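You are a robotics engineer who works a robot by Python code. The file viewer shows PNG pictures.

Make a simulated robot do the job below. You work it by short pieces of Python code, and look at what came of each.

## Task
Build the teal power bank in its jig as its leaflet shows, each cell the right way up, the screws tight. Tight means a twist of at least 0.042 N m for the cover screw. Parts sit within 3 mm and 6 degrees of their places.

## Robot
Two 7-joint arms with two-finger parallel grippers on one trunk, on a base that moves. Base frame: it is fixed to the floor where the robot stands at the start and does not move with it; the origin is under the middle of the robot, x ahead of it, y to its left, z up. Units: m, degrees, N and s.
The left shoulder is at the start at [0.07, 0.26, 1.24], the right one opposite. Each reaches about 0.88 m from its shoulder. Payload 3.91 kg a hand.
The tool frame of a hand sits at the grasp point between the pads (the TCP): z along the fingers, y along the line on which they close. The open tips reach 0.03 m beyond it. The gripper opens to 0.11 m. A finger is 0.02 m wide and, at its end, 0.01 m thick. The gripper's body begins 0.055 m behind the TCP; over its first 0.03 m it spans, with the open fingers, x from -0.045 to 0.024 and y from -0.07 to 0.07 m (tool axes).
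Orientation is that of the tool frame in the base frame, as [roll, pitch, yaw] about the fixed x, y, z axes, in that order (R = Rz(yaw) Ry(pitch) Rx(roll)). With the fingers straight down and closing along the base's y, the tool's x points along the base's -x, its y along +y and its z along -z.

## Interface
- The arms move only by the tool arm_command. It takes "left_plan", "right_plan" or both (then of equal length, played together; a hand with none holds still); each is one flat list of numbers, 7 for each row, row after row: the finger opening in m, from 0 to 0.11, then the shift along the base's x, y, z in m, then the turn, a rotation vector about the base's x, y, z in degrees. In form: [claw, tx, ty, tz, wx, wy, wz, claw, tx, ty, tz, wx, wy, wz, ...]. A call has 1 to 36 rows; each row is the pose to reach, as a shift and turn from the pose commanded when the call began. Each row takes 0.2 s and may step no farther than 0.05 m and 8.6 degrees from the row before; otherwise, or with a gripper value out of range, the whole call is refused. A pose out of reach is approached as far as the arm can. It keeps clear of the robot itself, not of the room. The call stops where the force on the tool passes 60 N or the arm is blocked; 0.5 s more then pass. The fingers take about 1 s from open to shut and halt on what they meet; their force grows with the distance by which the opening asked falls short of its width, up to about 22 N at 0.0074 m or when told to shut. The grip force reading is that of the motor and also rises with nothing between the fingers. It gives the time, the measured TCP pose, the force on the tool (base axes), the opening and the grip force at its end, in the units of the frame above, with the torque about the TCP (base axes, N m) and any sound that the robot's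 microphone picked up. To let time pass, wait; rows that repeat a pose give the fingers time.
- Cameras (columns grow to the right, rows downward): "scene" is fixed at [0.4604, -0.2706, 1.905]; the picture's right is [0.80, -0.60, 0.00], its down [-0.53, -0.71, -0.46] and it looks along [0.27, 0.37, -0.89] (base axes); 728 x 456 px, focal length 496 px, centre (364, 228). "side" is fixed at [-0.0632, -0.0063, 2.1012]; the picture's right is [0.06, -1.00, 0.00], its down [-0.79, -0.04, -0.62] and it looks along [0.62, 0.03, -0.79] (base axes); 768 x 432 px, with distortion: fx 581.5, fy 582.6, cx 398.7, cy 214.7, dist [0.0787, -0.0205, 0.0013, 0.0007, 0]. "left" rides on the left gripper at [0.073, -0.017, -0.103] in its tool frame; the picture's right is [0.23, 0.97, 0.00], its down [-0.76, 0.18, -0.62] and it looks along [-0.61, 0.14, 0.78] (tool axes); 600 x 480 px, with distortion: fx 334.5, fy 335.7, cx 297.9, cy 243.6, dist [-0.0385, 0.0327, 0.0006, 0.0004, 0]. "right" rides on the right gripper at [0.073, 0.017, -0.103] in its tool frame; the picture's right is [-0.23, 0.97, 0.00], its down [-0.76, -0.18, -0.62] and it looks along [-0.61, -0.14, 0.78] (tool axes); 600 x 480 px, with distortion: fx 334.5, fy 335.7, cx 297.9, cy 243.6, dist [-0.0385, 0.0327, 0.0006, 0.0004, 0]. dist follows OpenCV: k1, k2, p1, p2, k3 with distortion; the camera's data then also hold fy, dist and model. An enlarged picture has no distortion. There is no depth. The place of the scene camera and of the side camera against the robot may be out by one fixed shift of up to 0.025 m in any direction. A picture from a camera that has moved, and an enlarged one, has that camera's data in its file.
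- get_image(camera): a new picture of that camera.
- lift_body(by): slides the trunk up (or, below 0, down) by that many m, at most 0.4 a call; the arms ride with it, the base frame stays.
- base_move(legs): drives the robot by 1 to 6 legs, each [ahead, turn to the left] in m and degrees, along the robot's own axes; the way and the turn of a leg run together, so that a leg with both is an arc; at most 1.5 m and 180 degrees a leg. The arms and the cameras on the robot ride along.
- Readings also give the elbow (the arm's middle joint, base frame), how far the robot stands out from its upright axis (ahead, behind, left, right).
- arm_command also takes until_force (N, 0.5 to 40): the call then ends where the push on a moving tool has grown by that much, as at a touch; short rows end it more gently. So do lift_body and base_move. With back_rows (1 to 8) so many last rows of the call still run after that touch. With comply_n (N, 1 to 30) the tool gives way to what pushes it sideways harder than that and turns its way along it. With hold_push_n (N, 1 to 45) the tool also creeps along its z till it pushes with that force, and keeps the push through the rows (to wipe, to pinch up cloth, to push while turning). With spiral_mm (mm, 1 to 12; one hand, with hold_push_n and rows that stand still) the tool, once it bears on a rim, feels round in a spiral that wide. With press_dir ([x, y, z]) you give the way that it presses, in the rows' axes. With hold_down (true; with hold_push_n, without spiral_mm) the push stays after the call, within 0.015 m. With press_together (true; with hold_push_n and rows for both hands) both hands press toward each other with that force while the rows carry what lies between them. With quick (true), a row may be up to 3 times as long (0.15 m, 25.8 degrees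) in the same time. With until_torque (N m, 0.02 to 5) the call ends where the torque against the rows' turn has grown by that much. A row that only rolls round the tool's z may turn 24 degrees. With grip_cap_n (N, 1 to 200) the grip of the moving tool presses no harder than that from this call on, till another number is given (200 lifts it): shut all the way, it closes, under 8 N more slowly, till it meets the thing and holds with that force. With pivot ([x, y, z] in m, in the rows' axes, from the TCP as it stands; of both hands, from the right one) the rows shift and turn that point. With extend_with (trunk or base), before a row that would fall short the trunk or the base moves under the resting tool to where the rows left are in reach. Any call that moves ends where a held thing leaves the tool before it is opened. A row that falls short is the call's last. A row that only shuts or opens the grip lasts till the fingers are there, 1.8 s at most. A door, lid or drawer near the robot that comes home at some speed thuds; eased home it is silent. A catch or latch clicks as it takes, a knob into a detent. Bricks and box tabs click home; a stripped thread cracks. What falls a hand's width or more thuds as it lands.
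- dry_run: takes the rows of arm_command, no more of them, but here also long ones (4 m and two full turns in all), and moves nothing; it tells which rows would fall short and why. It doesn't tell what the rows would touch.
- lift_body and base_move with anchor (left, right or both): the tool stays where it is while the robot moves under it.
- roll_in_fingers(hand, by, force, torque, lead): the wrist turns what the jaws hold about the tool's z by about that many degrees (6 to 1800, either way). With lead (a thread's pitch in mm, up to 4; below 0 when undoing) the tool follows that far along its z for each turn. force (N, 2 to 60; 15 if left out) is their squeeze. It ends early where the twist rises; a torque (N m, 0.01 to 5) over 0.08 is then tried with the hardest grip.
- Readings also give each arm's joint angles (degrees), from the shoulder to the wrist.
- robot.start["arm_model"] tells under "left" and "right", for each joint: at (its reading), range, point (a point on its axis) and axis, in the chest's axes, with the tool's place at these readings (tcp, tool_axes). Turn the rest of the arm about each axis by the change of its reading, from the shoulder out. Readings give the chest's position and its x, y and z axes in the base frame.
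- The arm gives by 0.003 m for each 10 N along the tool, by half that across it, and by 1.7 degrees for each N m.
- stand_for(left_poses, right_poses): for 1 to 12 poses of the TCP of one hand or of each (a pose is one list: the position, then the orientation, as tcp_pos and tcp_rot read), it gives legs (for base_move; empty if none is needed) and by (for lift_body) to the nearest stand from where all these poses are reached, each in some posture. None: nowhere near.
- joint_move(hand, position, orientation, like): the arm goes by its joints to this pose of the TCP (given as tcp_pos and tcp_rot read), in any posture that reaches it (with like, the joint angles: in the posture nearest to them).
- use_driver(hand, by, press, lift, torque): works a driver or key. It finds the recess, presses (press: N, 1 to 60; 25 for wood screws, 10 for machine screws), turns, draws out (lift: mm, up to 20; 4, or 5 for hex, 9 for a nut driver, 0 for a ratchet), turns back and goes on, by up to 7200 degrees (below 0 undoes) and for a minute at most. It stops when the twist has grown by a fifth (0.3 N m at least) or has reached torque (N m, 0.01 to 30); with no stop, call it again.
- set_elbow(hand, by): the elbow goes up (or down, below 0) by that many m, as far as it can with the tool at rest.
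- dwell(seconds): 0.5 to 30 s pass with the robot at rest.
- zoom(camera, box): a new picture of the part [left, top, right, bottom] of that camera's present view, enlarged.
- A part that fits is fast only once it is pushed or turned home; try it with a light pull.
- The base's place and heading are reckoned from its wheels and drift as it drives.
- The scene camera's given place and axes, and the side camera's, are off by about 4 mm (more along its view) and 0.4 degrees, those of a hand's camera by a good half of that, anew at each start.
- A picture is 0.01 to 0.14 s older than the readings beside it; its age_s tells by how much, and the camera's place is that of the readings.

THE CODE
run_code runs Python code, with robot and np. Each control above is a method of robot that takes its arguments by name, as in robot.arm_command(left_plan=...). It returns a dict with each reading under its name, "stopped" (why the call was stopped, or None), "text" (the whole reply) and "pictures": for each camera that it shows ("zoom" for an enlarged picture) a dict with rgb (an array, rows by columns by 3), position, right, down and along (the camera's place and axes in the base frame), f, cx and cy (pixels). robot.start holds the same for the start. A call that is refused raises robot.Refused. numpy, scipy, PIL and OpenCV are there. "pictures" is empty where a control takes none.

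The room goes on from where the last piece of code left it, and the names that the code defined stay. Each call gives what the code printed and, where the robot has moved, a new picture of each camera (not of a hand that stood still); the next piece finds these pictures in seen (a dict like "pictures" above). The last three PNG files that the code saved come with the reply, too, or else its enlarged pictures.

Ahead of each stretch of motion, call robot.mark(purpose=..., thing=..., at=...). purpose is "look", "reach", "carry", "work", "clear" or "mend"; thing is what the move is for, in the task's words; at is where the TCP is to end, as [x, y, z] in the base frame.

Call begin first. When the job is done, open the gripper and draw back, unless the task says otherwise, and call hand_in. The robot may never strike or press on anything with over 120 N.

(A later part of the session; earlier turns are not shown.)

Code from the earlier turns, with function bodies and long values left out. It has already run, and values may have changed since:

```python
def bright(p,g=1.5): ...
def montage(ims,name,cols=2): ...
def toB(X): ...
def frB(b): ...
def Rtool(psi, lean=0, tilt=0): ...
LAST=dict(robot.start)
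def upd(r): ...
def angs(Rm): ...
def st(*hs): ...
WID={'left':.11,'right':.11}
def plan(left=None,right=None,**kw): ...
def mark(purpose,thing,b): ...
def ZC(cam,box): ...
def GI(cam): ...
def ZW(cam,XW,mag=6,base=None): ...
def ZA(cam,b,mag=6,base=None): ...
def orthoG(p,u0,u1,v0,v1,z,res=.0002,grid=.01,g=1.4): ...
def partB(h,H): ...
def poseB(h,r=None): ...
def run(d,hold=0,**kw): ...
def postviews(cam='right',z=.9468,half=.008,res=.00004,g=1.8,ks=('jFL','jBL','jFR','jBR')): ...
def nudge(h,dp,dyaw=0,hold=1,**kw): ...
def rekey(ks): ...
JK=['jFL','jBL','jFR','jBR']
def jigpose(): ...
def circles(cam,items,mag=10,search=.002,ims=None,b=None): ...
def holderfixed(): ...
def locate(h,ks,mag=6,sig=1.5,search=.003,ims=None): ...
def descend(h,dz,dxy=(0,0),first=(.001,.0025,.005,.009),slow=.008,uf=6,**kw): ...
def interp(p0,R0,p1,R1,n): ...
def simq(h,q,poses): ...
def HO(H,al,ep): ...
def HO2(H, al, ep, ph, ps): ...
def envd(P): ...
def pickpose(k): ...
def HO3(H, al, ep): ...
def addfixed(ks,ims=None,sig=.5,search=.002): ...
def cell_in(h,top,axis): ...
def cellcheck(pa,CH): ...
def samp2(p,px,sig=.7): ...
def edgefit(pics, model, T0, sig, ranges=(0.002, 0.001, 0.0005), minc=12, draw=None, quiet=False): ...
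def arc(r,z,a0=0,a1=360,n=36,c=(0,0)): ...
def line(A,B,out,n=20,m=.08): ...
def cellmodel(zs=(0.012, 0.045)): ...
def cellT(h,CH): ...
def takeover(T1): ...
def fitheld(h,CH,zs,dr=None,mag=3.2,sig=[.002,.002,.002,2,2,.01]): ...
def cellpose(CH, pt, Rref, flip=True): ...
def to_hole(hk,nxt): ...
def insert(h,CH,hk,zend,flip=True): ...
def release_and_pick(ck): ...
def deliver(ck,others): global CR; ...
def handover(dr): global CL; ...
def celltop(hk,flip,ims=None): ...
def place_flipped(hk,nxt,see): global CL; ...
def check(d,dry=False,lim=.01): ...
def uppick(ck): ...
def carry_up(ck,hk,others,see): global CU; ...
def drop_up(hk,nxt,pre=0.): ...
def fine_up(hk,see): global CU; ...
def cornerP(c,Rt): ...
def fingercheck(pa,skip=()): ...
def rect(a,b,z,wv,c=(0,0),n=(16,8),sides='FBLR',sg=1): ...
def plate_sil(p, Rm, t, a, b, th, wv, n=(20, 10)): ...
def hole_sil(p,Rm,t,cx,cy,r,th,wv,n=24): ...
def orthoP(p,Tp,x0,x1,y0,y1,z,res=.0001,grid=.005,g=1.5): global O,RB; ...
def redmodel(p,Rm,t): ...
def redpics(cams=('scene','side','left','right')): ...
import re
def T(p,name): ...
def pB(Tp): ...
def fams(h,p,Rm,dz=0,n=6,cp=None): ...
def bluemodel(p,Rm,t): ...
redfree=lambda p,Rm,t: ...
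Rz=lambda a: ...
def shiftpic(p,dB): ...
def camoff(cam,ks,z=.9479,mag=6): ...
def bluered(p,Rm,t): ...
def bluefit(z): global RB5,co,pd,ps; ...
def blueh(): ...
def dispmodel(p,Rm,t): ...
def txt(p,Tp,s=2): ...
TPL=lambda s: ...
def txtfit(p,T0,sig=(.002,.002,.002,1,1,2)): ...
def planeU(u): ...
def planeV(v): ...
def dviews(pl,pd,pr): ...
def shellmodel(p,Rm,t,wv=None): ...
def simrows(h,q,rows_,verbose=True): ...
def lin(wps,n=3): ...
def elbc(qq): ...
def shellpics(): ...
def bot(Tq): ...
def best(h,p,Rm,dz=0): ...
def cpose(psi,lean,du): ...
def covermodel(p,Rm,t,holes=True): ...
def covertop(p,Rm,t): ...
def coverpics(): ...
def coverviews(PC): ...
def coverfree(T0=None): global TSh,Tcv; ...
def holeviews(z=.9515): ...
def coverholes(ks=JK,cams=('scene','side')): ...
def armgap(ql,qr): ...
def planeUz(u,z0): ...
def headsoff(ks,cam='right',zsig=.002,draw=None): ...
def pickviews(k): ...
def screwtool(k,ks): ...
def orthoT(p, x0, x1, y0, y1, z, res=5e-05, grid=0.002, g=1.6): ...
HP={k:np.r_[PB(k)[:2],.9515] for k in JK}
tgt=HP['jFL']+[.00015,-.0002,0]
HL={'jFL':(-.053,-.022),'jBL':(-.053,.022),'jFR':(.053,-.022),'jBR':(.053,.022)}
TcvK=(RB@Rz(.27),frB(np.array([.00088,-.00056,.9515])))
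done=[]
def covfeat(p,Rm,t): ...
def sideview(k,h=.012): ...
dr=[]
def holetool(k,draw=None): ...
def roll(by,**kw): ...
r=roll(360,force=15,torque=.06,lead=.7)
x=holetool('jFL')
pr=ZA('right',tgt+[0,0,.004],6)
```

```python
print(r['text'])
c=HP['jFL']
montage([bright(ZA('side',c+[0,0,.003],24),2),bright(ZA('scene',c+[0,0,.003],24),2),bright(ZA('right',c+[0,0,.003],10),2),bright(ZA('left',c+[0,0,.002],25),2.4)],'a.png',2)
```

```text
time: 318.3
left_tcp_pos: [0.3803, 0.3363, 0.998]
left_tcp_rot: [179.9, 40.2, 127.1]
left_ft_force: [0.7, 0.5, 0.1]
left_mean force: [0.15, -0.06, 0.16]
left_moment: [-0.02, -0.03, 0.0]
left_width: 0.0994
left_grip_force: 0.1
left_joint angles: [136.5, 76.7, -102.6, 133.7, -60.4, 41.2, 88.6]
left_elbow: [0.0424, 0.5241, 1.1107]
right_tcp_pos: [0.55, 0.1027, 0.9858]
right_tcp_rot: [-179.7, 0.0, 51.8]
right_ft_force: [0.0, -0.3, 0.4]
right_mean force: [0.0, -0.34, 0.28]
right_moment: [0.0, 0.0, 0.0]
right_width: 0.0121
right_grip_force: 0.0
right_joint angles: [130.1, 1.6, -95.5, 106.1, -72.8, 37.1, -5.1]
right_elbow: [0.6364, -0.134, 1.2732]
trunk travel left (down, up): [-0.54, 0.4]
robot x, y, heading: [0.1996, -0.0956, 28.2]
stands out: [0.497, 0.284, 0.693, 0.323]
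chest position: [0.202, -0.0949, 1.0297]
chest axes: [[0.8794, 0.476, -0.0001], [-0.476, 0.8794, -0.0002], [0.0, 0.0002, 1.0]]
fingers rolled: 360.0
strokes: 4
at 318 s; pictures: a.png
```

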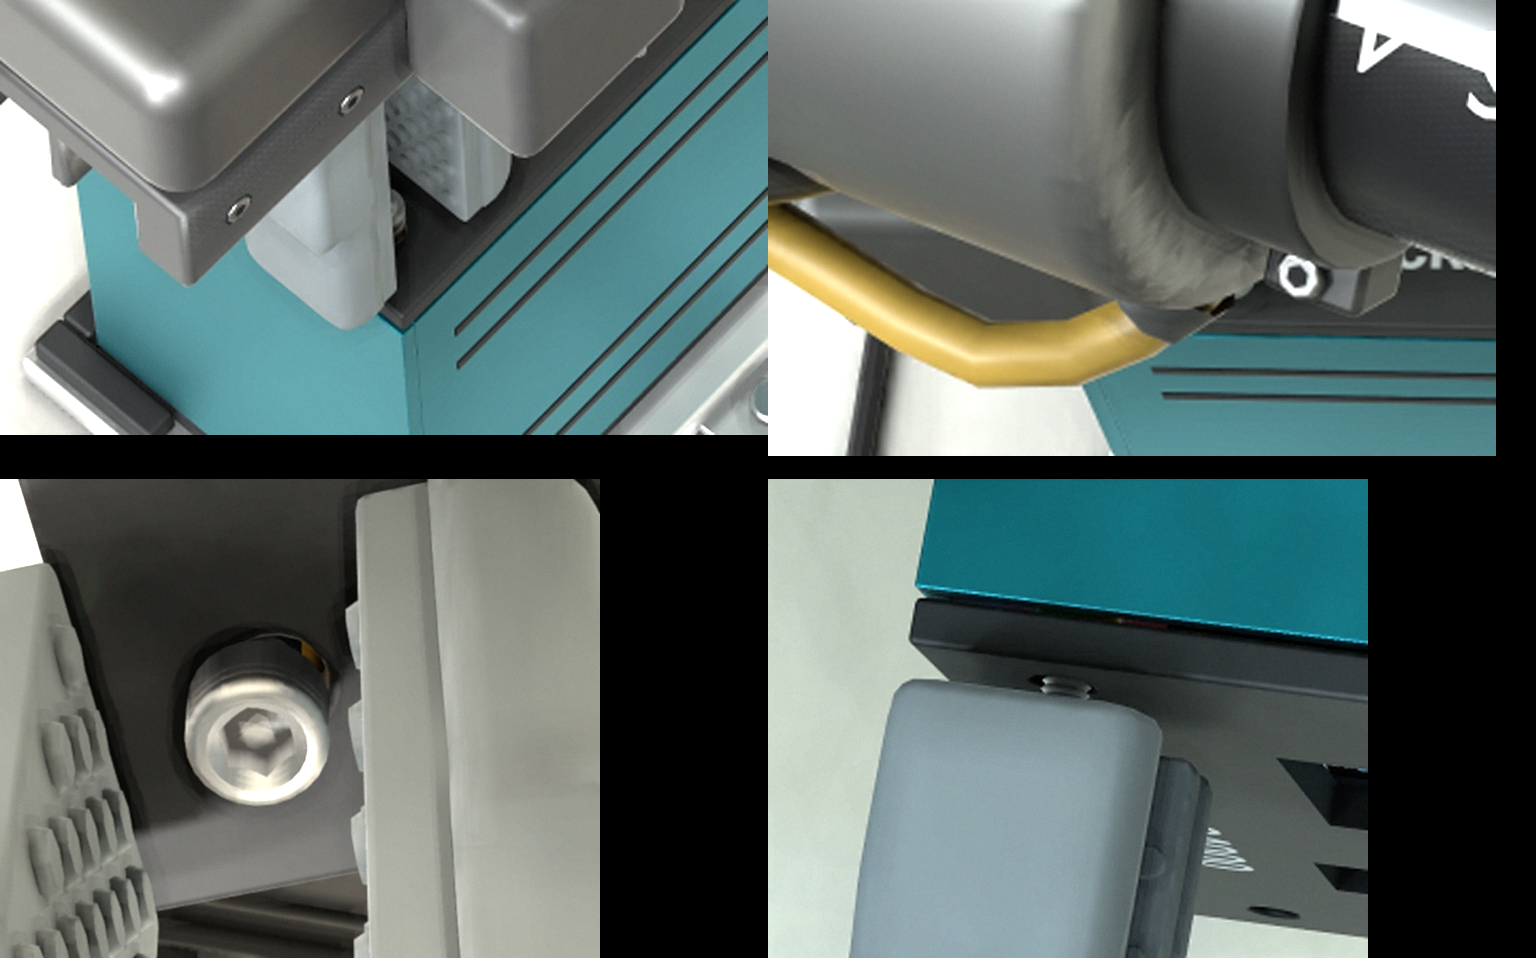

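```python
r=nudge('right',[.3,0,-1.5],hold=0)
x=holetool('jFL');assert x[2]>31.5
r=roll(1440,force=18,torque=.065,lead=.35)
x=holetool('jFL')
pr=ZA('right',c+[0,0,.004],6)
montage([sideview('jFL'),orthoT(pr,-.008,.008,-.008,.008,x[2]-.004,.00003,.001,2),bright(ZA('left',c+[0,0,.006],12),1.8)],'a.png',3)
```

```text
cover [ -0.69  -0.9  952.81] rpy [0.09 0.17 0.1 ] hole in tool [-0.2  -0.07 32.47]
Traceback (most recent call last):
  File "code172", line 2, in <module>
    x=holetool('jFL');assert x[2]>31.5
                             ^^^^^^^^^
AssertionError
at 319 s; pictures: scene, side, 1670_zoom.png, 1671_zoom.png, 1672_zoom.png
```

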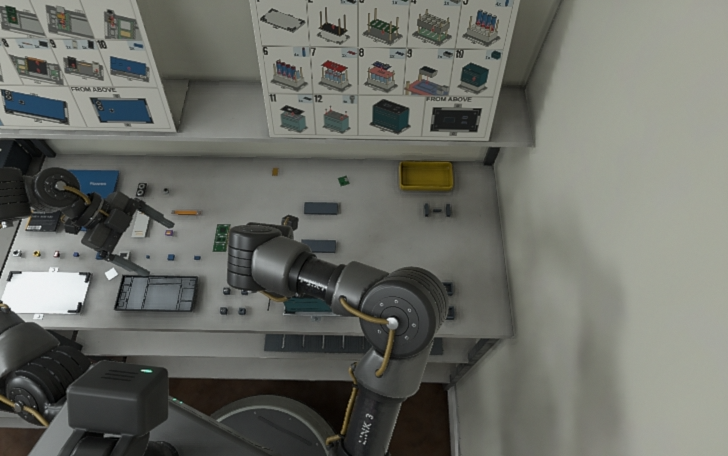

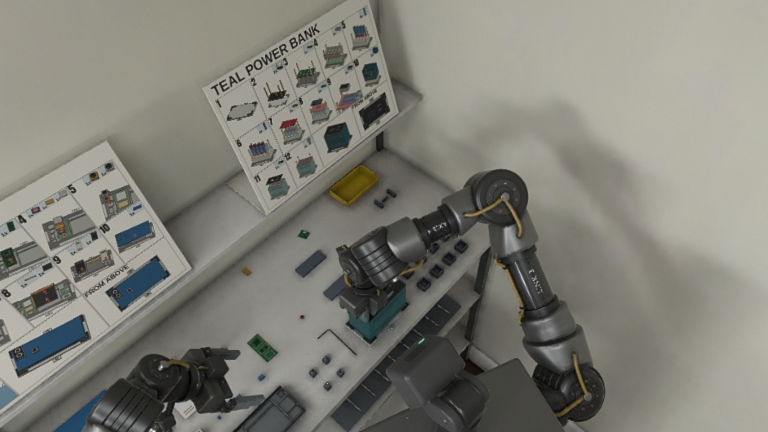

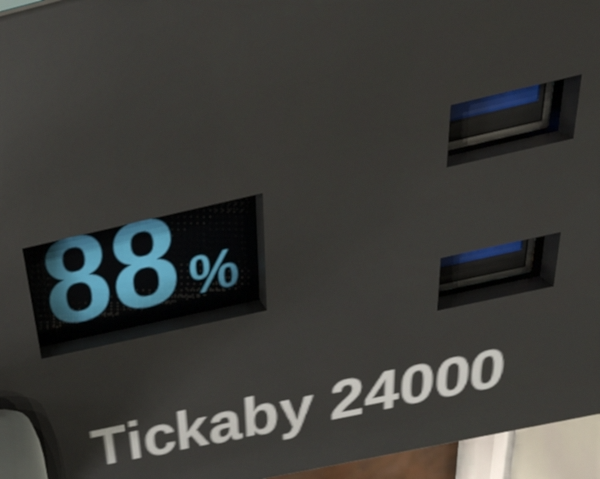

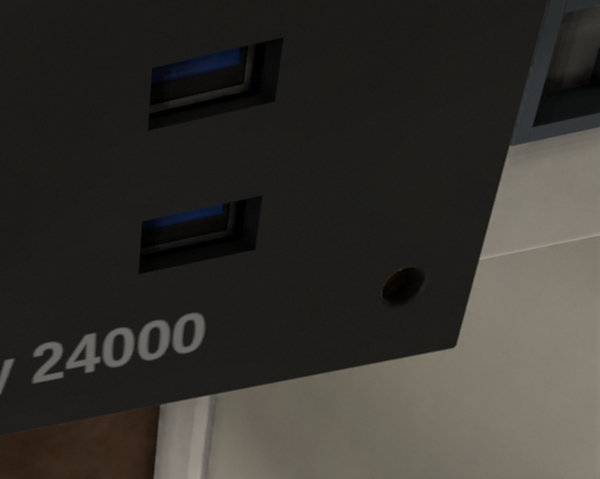

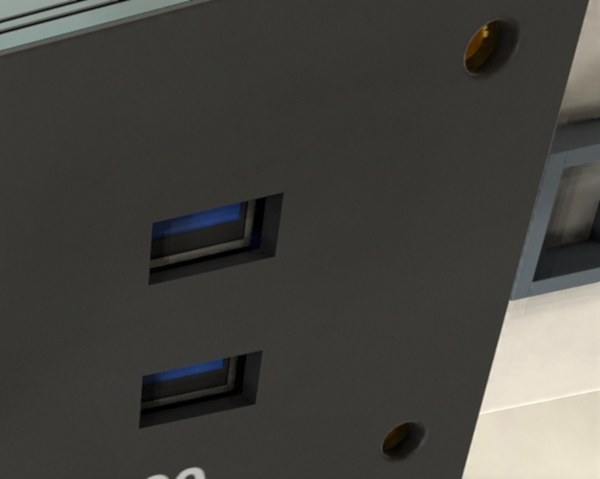

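```python
r=roll(1440,force=18,torque=.065,lead=.45)
x=holetool('jFL')
pr=ZA('right',c+[0,0,.004],6)
montage([sideview('jFL'),orthoT(pr,-.008,.008,-.008,.008,x[2]-.004,.00003,.001,2),bright(ZA('left',c+[0,0,.006],12),1.8)],'a.png',3)
```

```text
['time: 382.7', 'fingers rolled: 1240.0', 'strokes: 8']
right tcp [-53.6 -22.5 982.1] tip [-53.6 -22.2 952.1] psi/lean/tilt [-70.82   0.6    0.1 ] w 0.0126 g 0.0 F [-0.1, 0.1, 0.0] M [-0.02, -0.01, -0.02] 
   q [122.7, 1.5, -86.0, 105.1, -84.8, 32.2, 153.6] clr 0.082 bank:body
   t 382.7 stopped None chest [-0.207 -0.391  1.03 ]
cover [  0.48  -1.58 952.02] rpy [-0.11  0.02 -0.99] hole in tool [ 0.62 -0.56 30.01]
at 383 s; pictures: scene, right, side, a.png
```

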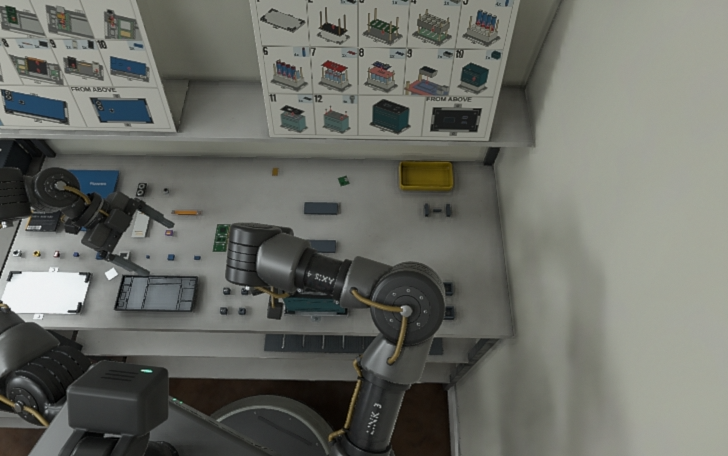

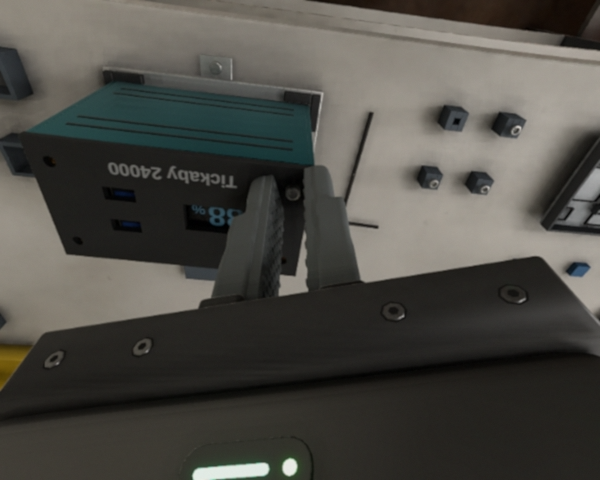

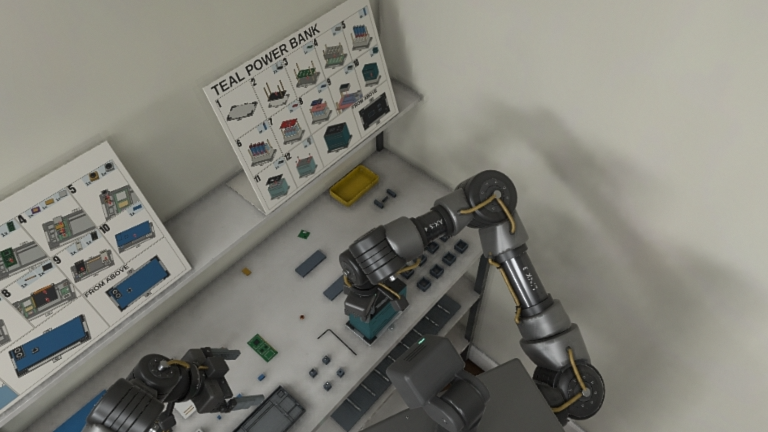

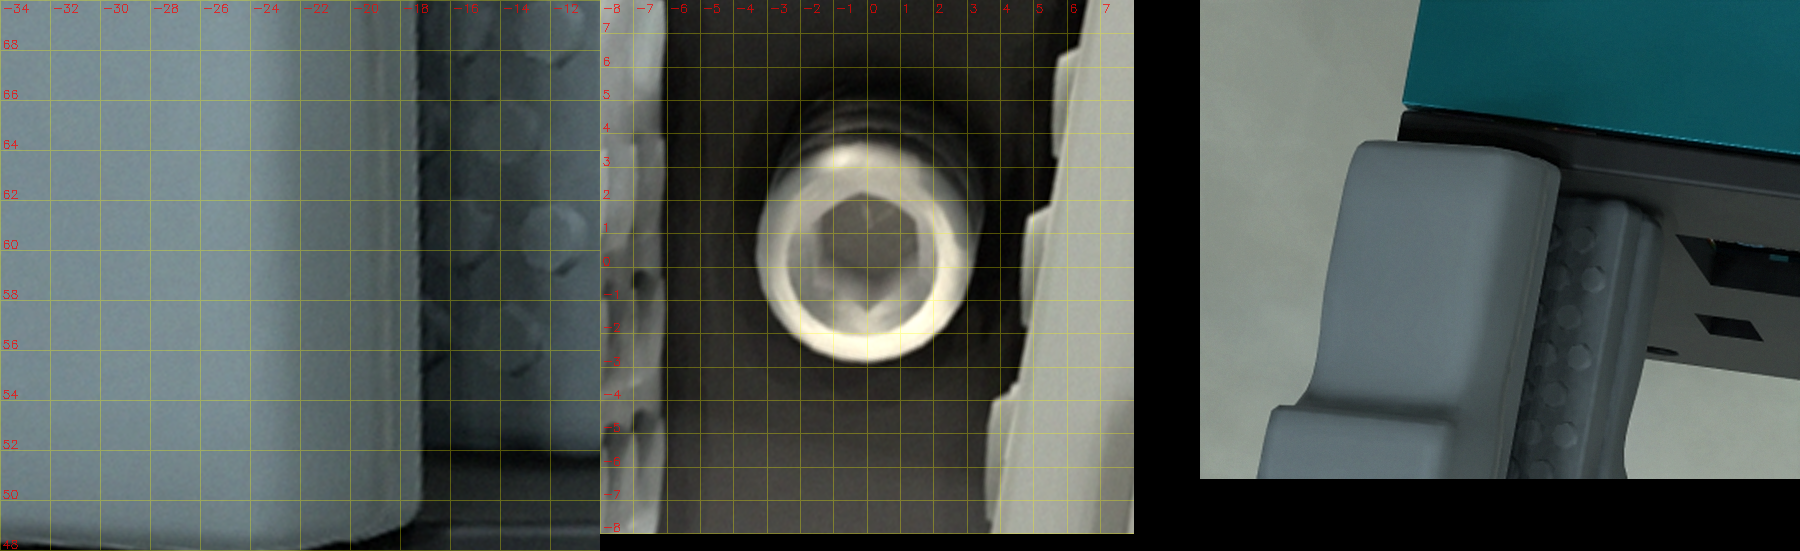

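```python
print(r['text']);print({k:v for k,v in r.items() if k not in('text','pictures') and not k.startswith(('left','right_'))})
hv=holeviews();montage(hv,'a.png',4)
ps=ZA('scene',[0,-.02,.89],6);pd=ZA('side',[0,-.02,.9],6);pl=ZA('left',[-.06,0,.9],3.5);pr=GI('right')
montage([bright(x,1.7) for x in(ps,pd,pl,ZC('right',[0,30,360,300]))],'b.png',2)
```

```text
time: 382.7
left_tcp_pos: [0.3803, 0.3363, 0.9979]
left_tcp_rot: [179.9, 40.2, 127.1]
left_ft_force: [-0.9, 0.4, 0.2]
left_mean force: [-0.06, 0.07, 0.0]
left_moment: [-0.01, 0.01, -0.05]
left_width: 0.0994
left_grip_force: 0.1
left_joint angles: [136.5, 76.7, -102.6, 133.7, -60.4, 41.2, 88.6]
left_elbow: [0.0424, 0.5241, 1.1107]
right_tcp_pos: [0.5495, 0.1012, 0.9821]
right_tcp_rot: [-179.9, 0.6, -108.8]
right_ft_force: [-0.1, 0.1, 0.0]
right_mean force: [0.02, -0.54, 0.25]
right_moment: [-0.02, -0.01, -0.02]
right_width: 0.0126
right_grip_force: 0.0
right_joint angles: [122.7, 1.5, -86.0, 105.1, -84.8, 32.2, 153.6]
right_elbow: [0.6564, -0.1194, 1.2336]
trunk travel left (down, up): [-0.54, 0.4]
robot x, y, heading: [0.1996, -0.0956, 28.2]
stands out: [0.465, 0.284, 0.693, 0.323]
chest position: [0.202, -0.0949, 1.0297]
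chest axes: [[0.8794, 0.476, -0.0001], [-0.476, 0.8794, -0.0002], [0.0, 0.0002, 1.0]]
fingers rolled: 1240.0
strokes: 8
{'stopped': None, 'time': 382.7, 'trunk travel left (down, up)': [-0.54, 0.4], 'robot x, y, heading': [0.1996, -0.0956, 28.2], 'stands out': [0.465, 0.284, 0.693, 0.323], 'chest position': [0.202, -0.0949, 1.0297], 'chest axes': [[0.8794, 0.476, -0.0001], [-0.476, 0.8794, -0.0002], [0.0, 0.0002, 1.0]], 'fingers rolled': 1240.0, 'strokes': 8}
at 383 s; pictures: a.png, b.png
```

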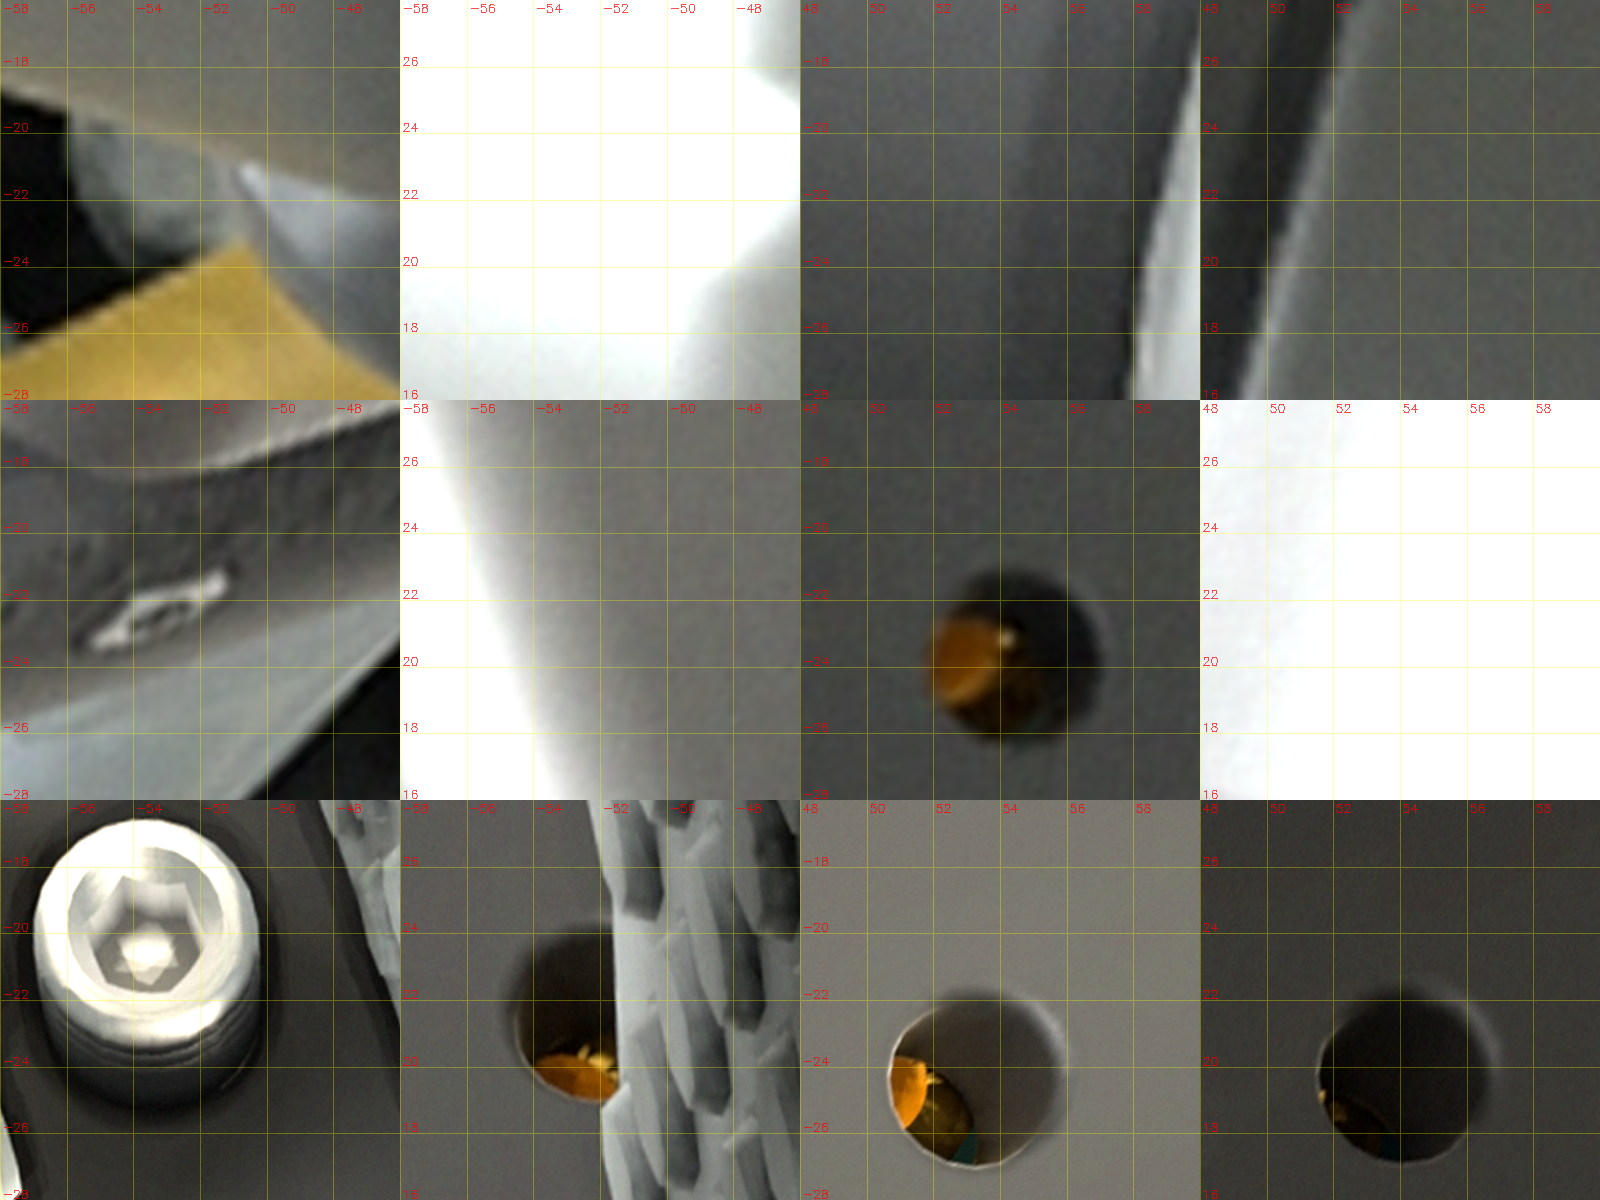

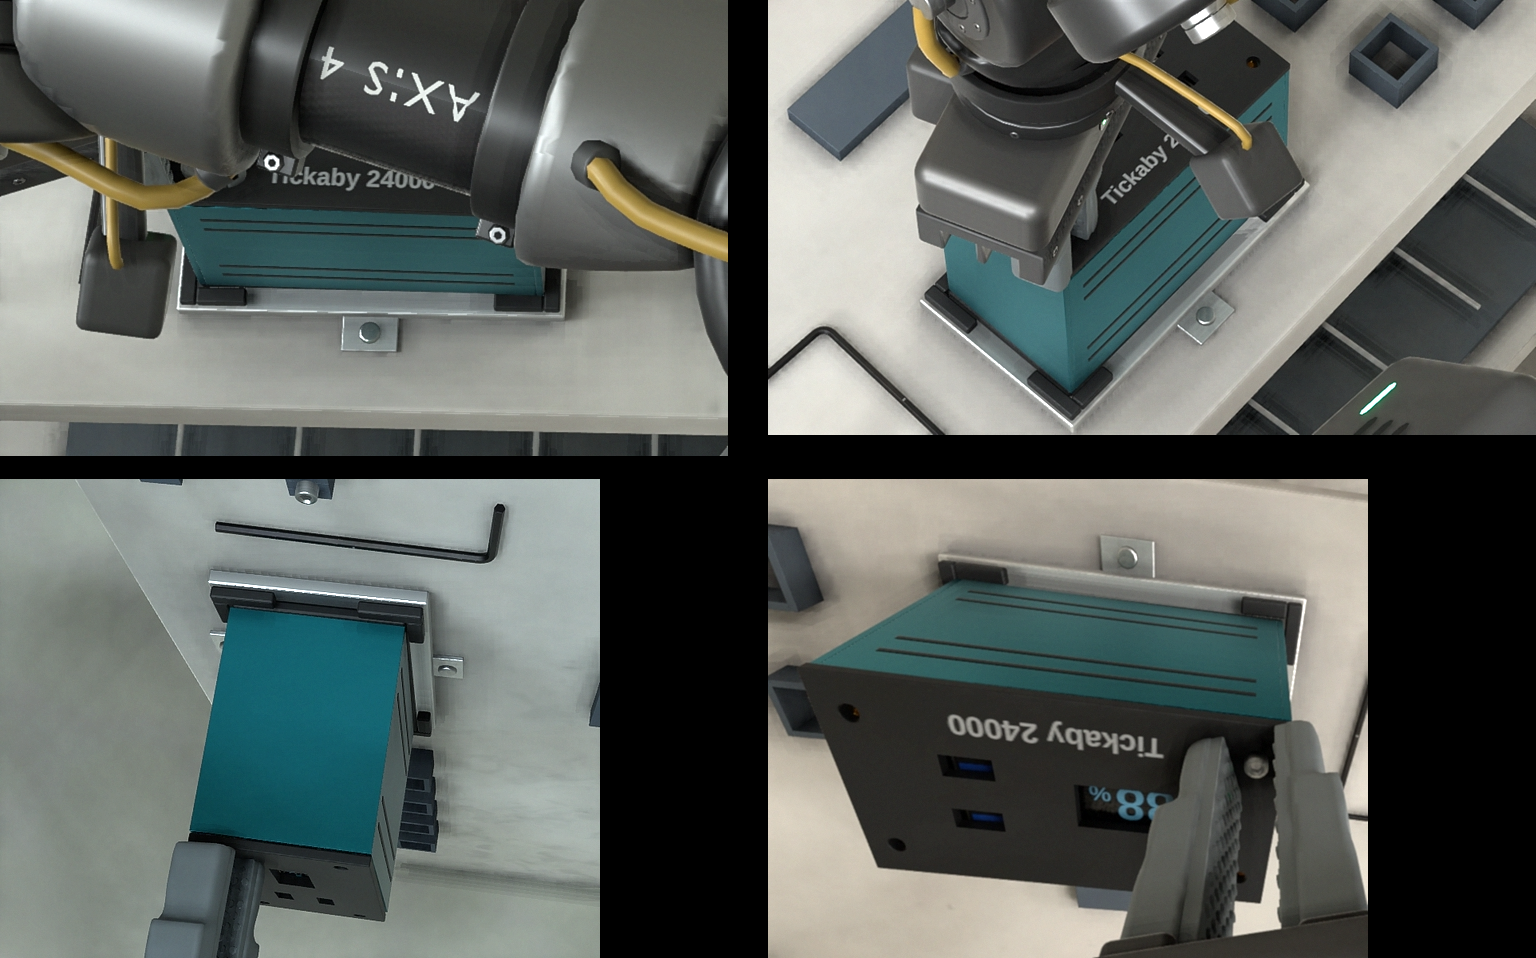

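```python
Q=GI('side');ims=[]
for z in(.9515,.9479):
    p_=ZW('side',frB(HP['jFR']),14,Q);ims.append(orthoG(p_,.048,.06,-.028,-.016,z,.000025,.001,3))
Q=GI('right')
for k in('jFR','jBR','jBL'):
    for z in(.9520,.9484):
        p_=ZW('right',frB(HP[k]),10,Q);c_=np.round(HP[k]*1000)/1000;ims.append(orthoG(p_,c_[0]-.006,c_[0]+.006,c_[1]-.007,c_[1]+.005,z,.000025,.001,3.2))
montage(ims,'a.png',4)
basem=lambda p,Rm,t:[m for m in shellmodel(p,Rm,t)]
montage([orthoG(p_,-.075,.075,-.048,-.02,.859,.00008,.002,2) for p_ in(ZA('scene',[0,-.033,.86],10),ZA('side',[0,-.033,.86],9))],'b.png',1)
```

```text
at 383 s; pictures: a.png, b.png
```

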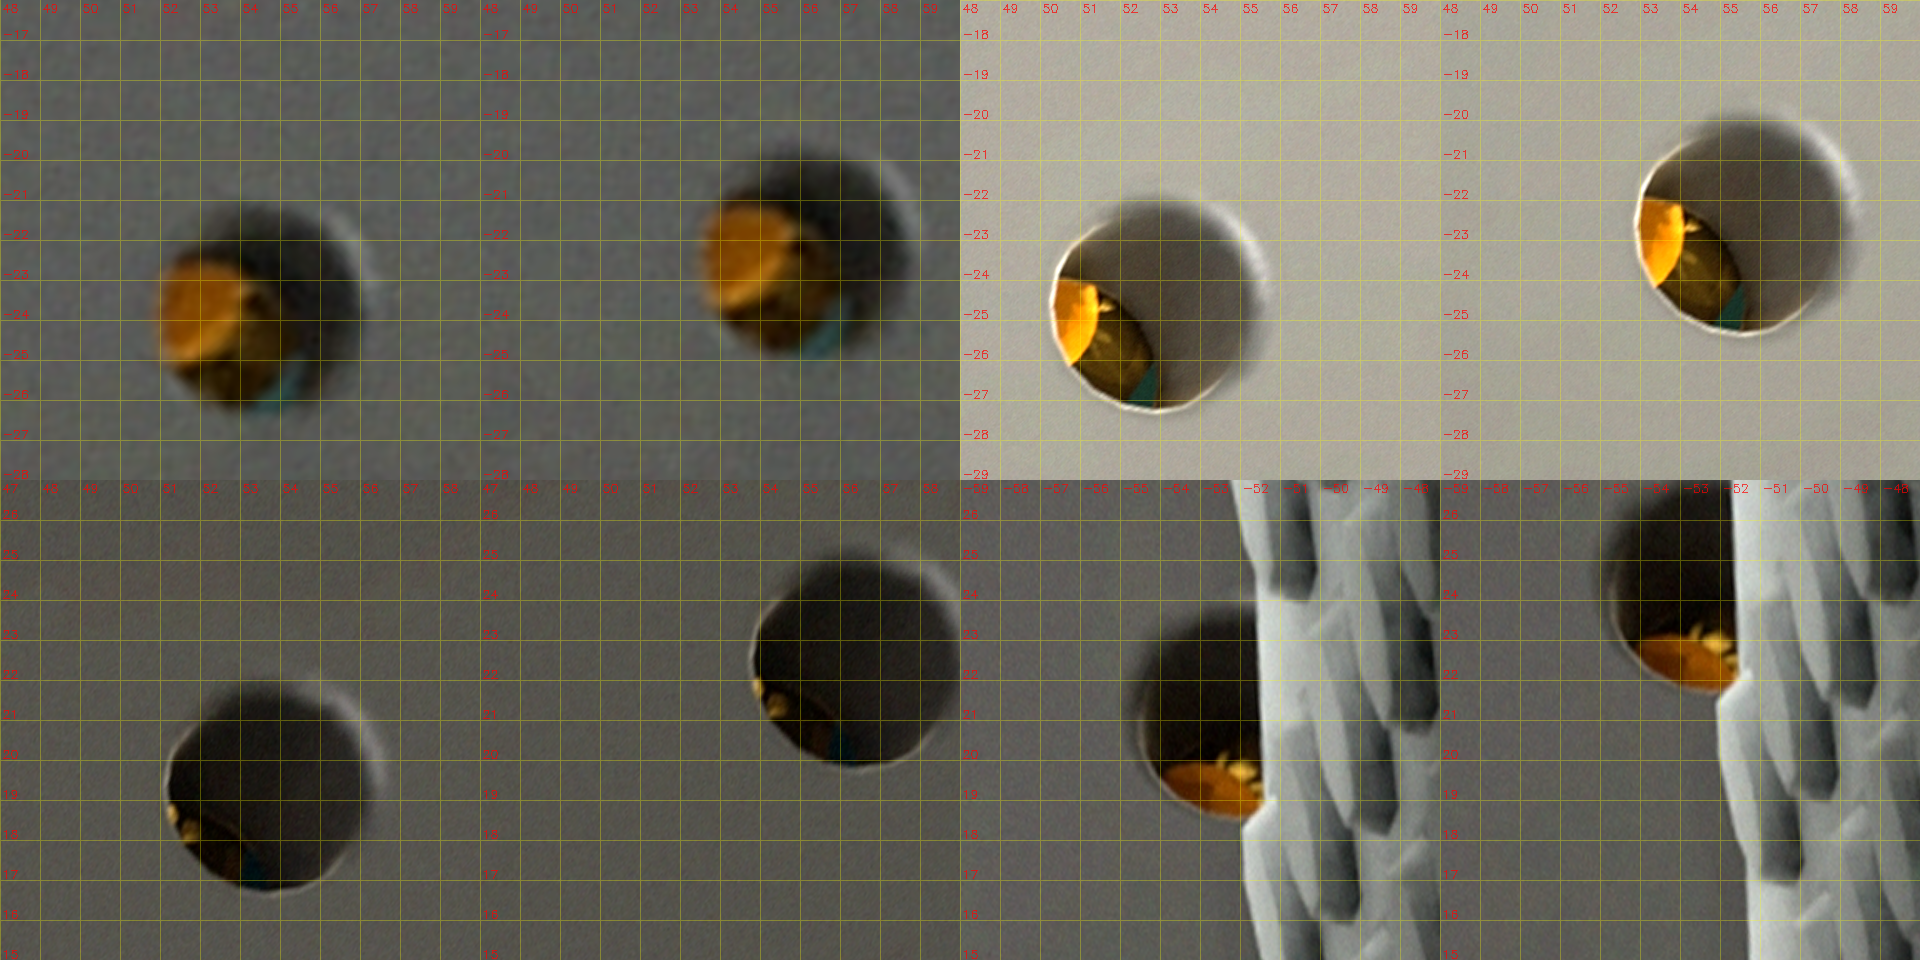

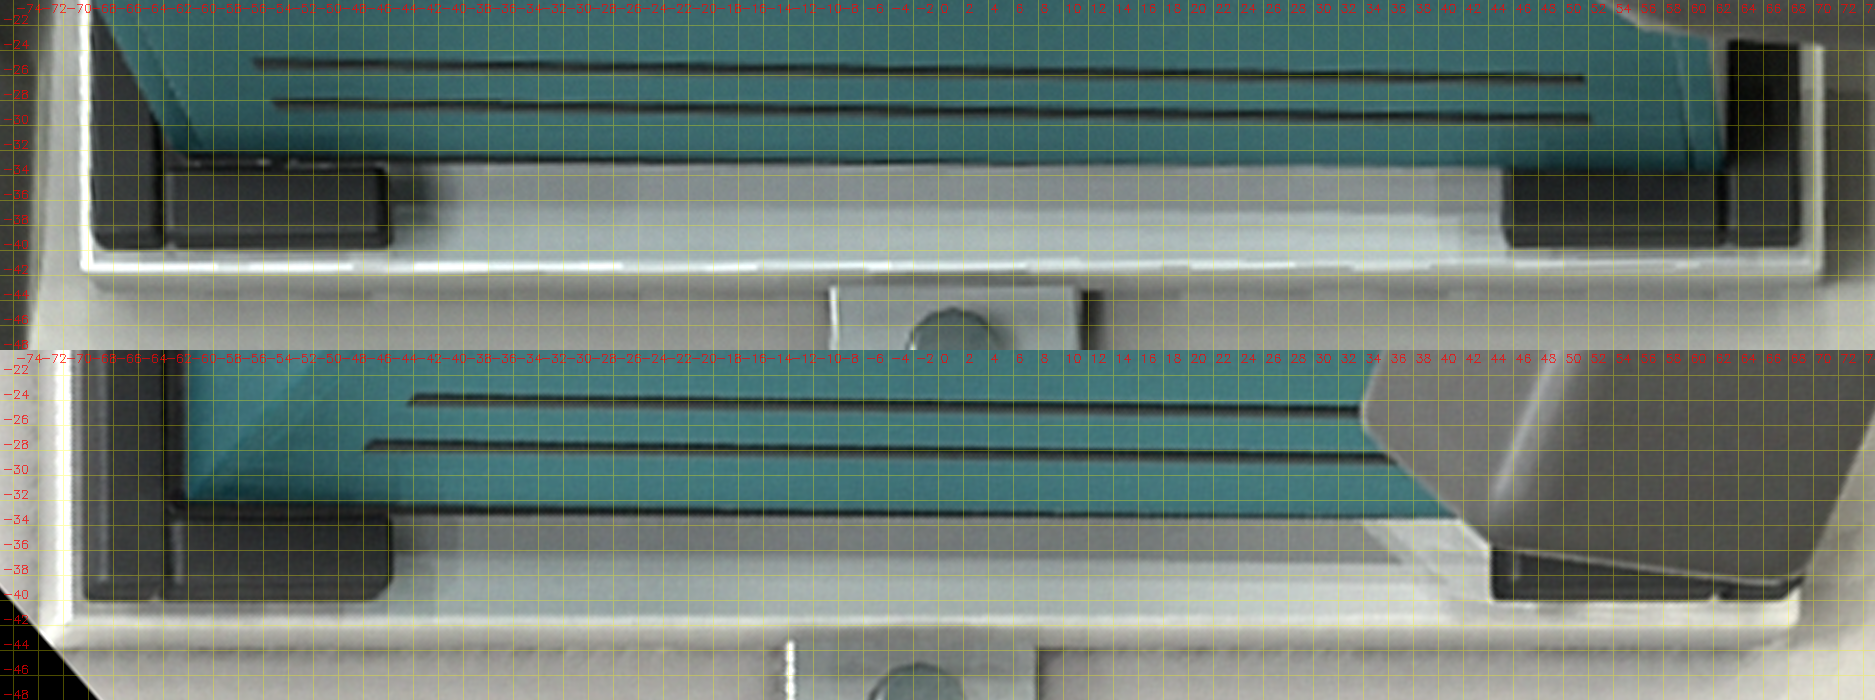

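```python
p,Rm=poseB('right');R0_=Rtool(.27,0);g=np.array([.028,-.0001,.9515-.022+.03])
wp=[(p+[0,0,.012],Rm,.02,.012),(np.array([.01,-.006,1.0]),Rtool(-12,0),.085),(g+[0,0,.036],R0_,.085),(g+[0,0,.008],R0_,.082,.015),(g,R0_,.078,.008)]
d=plan(right=wp);check(d,dry=True,lim=.015)
for x_ in d['right']: print(np.round(x_[0]*1e3),np.round(angs(x_[1])[0]),round(x_[2]*1e3),end=' | ')
```

```text
sim right 16 rows, worst (0.06, 'bank:body', 15) end q [ 125.   10. -100.  105.  -77.   32.   73.] unreached []
arms (0.229, 'body', 'body', 0)
dry: every row is in reach
[-54. -23. 988.] -71.0 16 | [-50. -22. 994.] -68.0 23 | [-43. -20. 995.] -61.0 31 | [-36. -18. 996.] -54.0 38 | [-28. -16. 996.] -48.0 46 | [-21. -14. 997.] -41.0 53 | [-14. -12. 998.] -34.0 61 | [ -7. -10. 998.] -27.0 68 | [  1.  -8. 999.] -21.0 75 | [   8.   -7. 1000.] -14.0 83 | [ 17.  -4. 998.] -7.0 85 | [ 27.  -0. 996.] -1.0 85 | [ 28.  -0. 983.] 0.0 84 | [ 28.  -0. 968.] 0.0 82 | [ 28.  -0. 962.] 0.0 79 | [ 28.  -0. 960.] 0.0 78 |
at 383 s; pictures: scene, side
```

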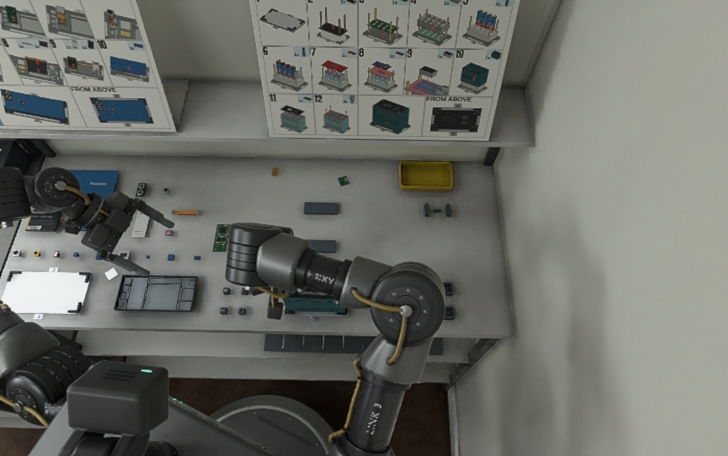

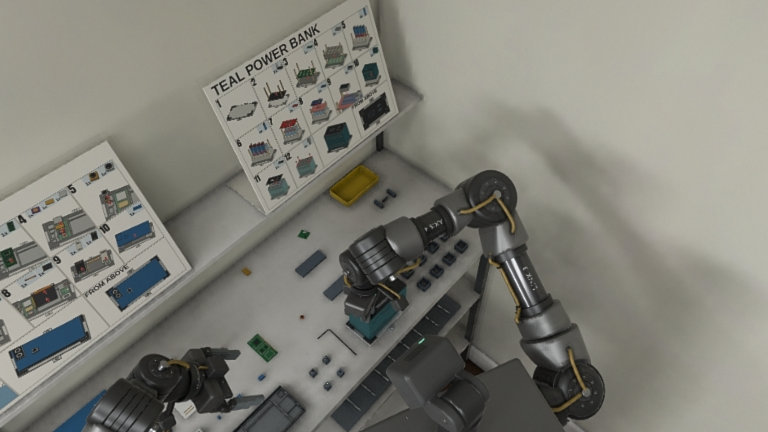

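```python
mark('mend','black cover',g)
r=run(d,hold=1);st('right')
def rholes(ks=('jFR','jBR')):
    Q=GI('right');t,Rm=Q['toolc'];o=[];res={}
    for k in ks:
        p_=ZW('right',frB(HP[k]),9,Q);c_=np.round(HP[k]*1000)/1000
        for z in(.9515,.9479): o.append(orthoG(p_,c_[0]-.006,c_[0]+.006,c_[1]-.006,c_[1]+.006,z,.000025,.001,2.6))
    print('raw tcp',np.round(toB(t)*1e3,2));return o
done=['jFL'];TcvK=(RB@Rz(-.5),frB(np.array([.0016,-.0013,.9515])))
x=holetool('jFR')
montage(rholes()+[sideview('jFL'),bright(ZA('side',HP['jFL'],20),1.8),bright(ZA('scene',HP['jFL'],20),1.8)],'a.png',4)
```

```text
right tcp [ 29.3  -0.4 959.2] tip [ 29.3  -0.5 929.2] psi/lean/tilt [ 0.48 -0.   -0.2 ] w 0.0783 g 0.2 F [0.4, 0.4, 0.9] M [-0.05, 0.01, 0.01] 
   q [134.3, 7.4, -114.1, 107.1, -59.7, 37.3, 76.2] clr 0.058 bank:body
   t 386.2 stopped None chest [-0.207 -0.391  1.03 ]
cover [  2.5   -1.71 952.45] rpy [-0.05  0.14 -1.01] hole in tool [25.46 24.32  6.96]
raw tcp [ 29.46  -0.49 959.2 ]
at 386 s; pictures: scene, right, side
```

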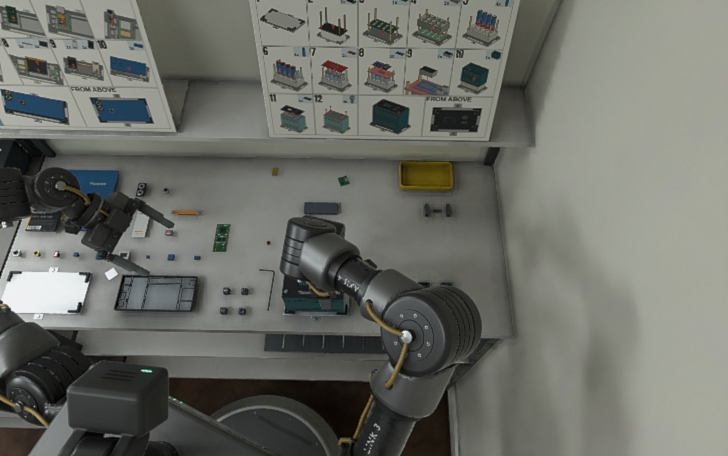

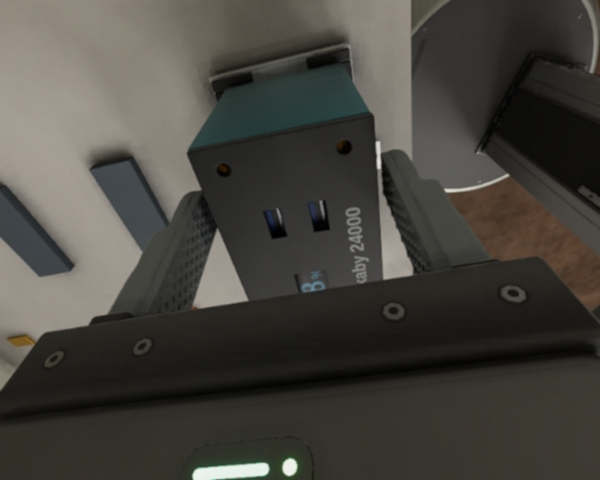

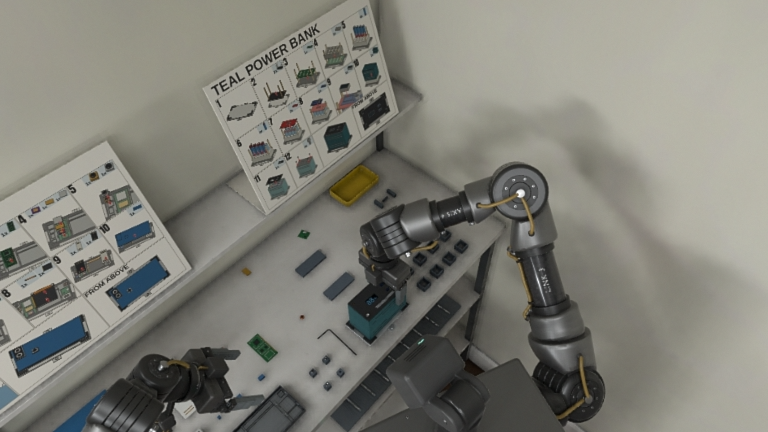

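```python
montage(rholes(),'a.png',4)
montage([sideview('jFL'),bright(ZA('side',HP['jFL'],20),1.8),bright(ZA('scene',HP['jFL'],20),1.8)],'b.png',2)
coverholes(['jBL'])
```

```text
raw tcp [ 29.46  -0.49 959.2 ]
{('scene', 'jBL'): [-0.27, 0.0], ('side', 'jBL'): [-1.06, -0.94]}
at 386 s; pictures: a.png, b.png
```

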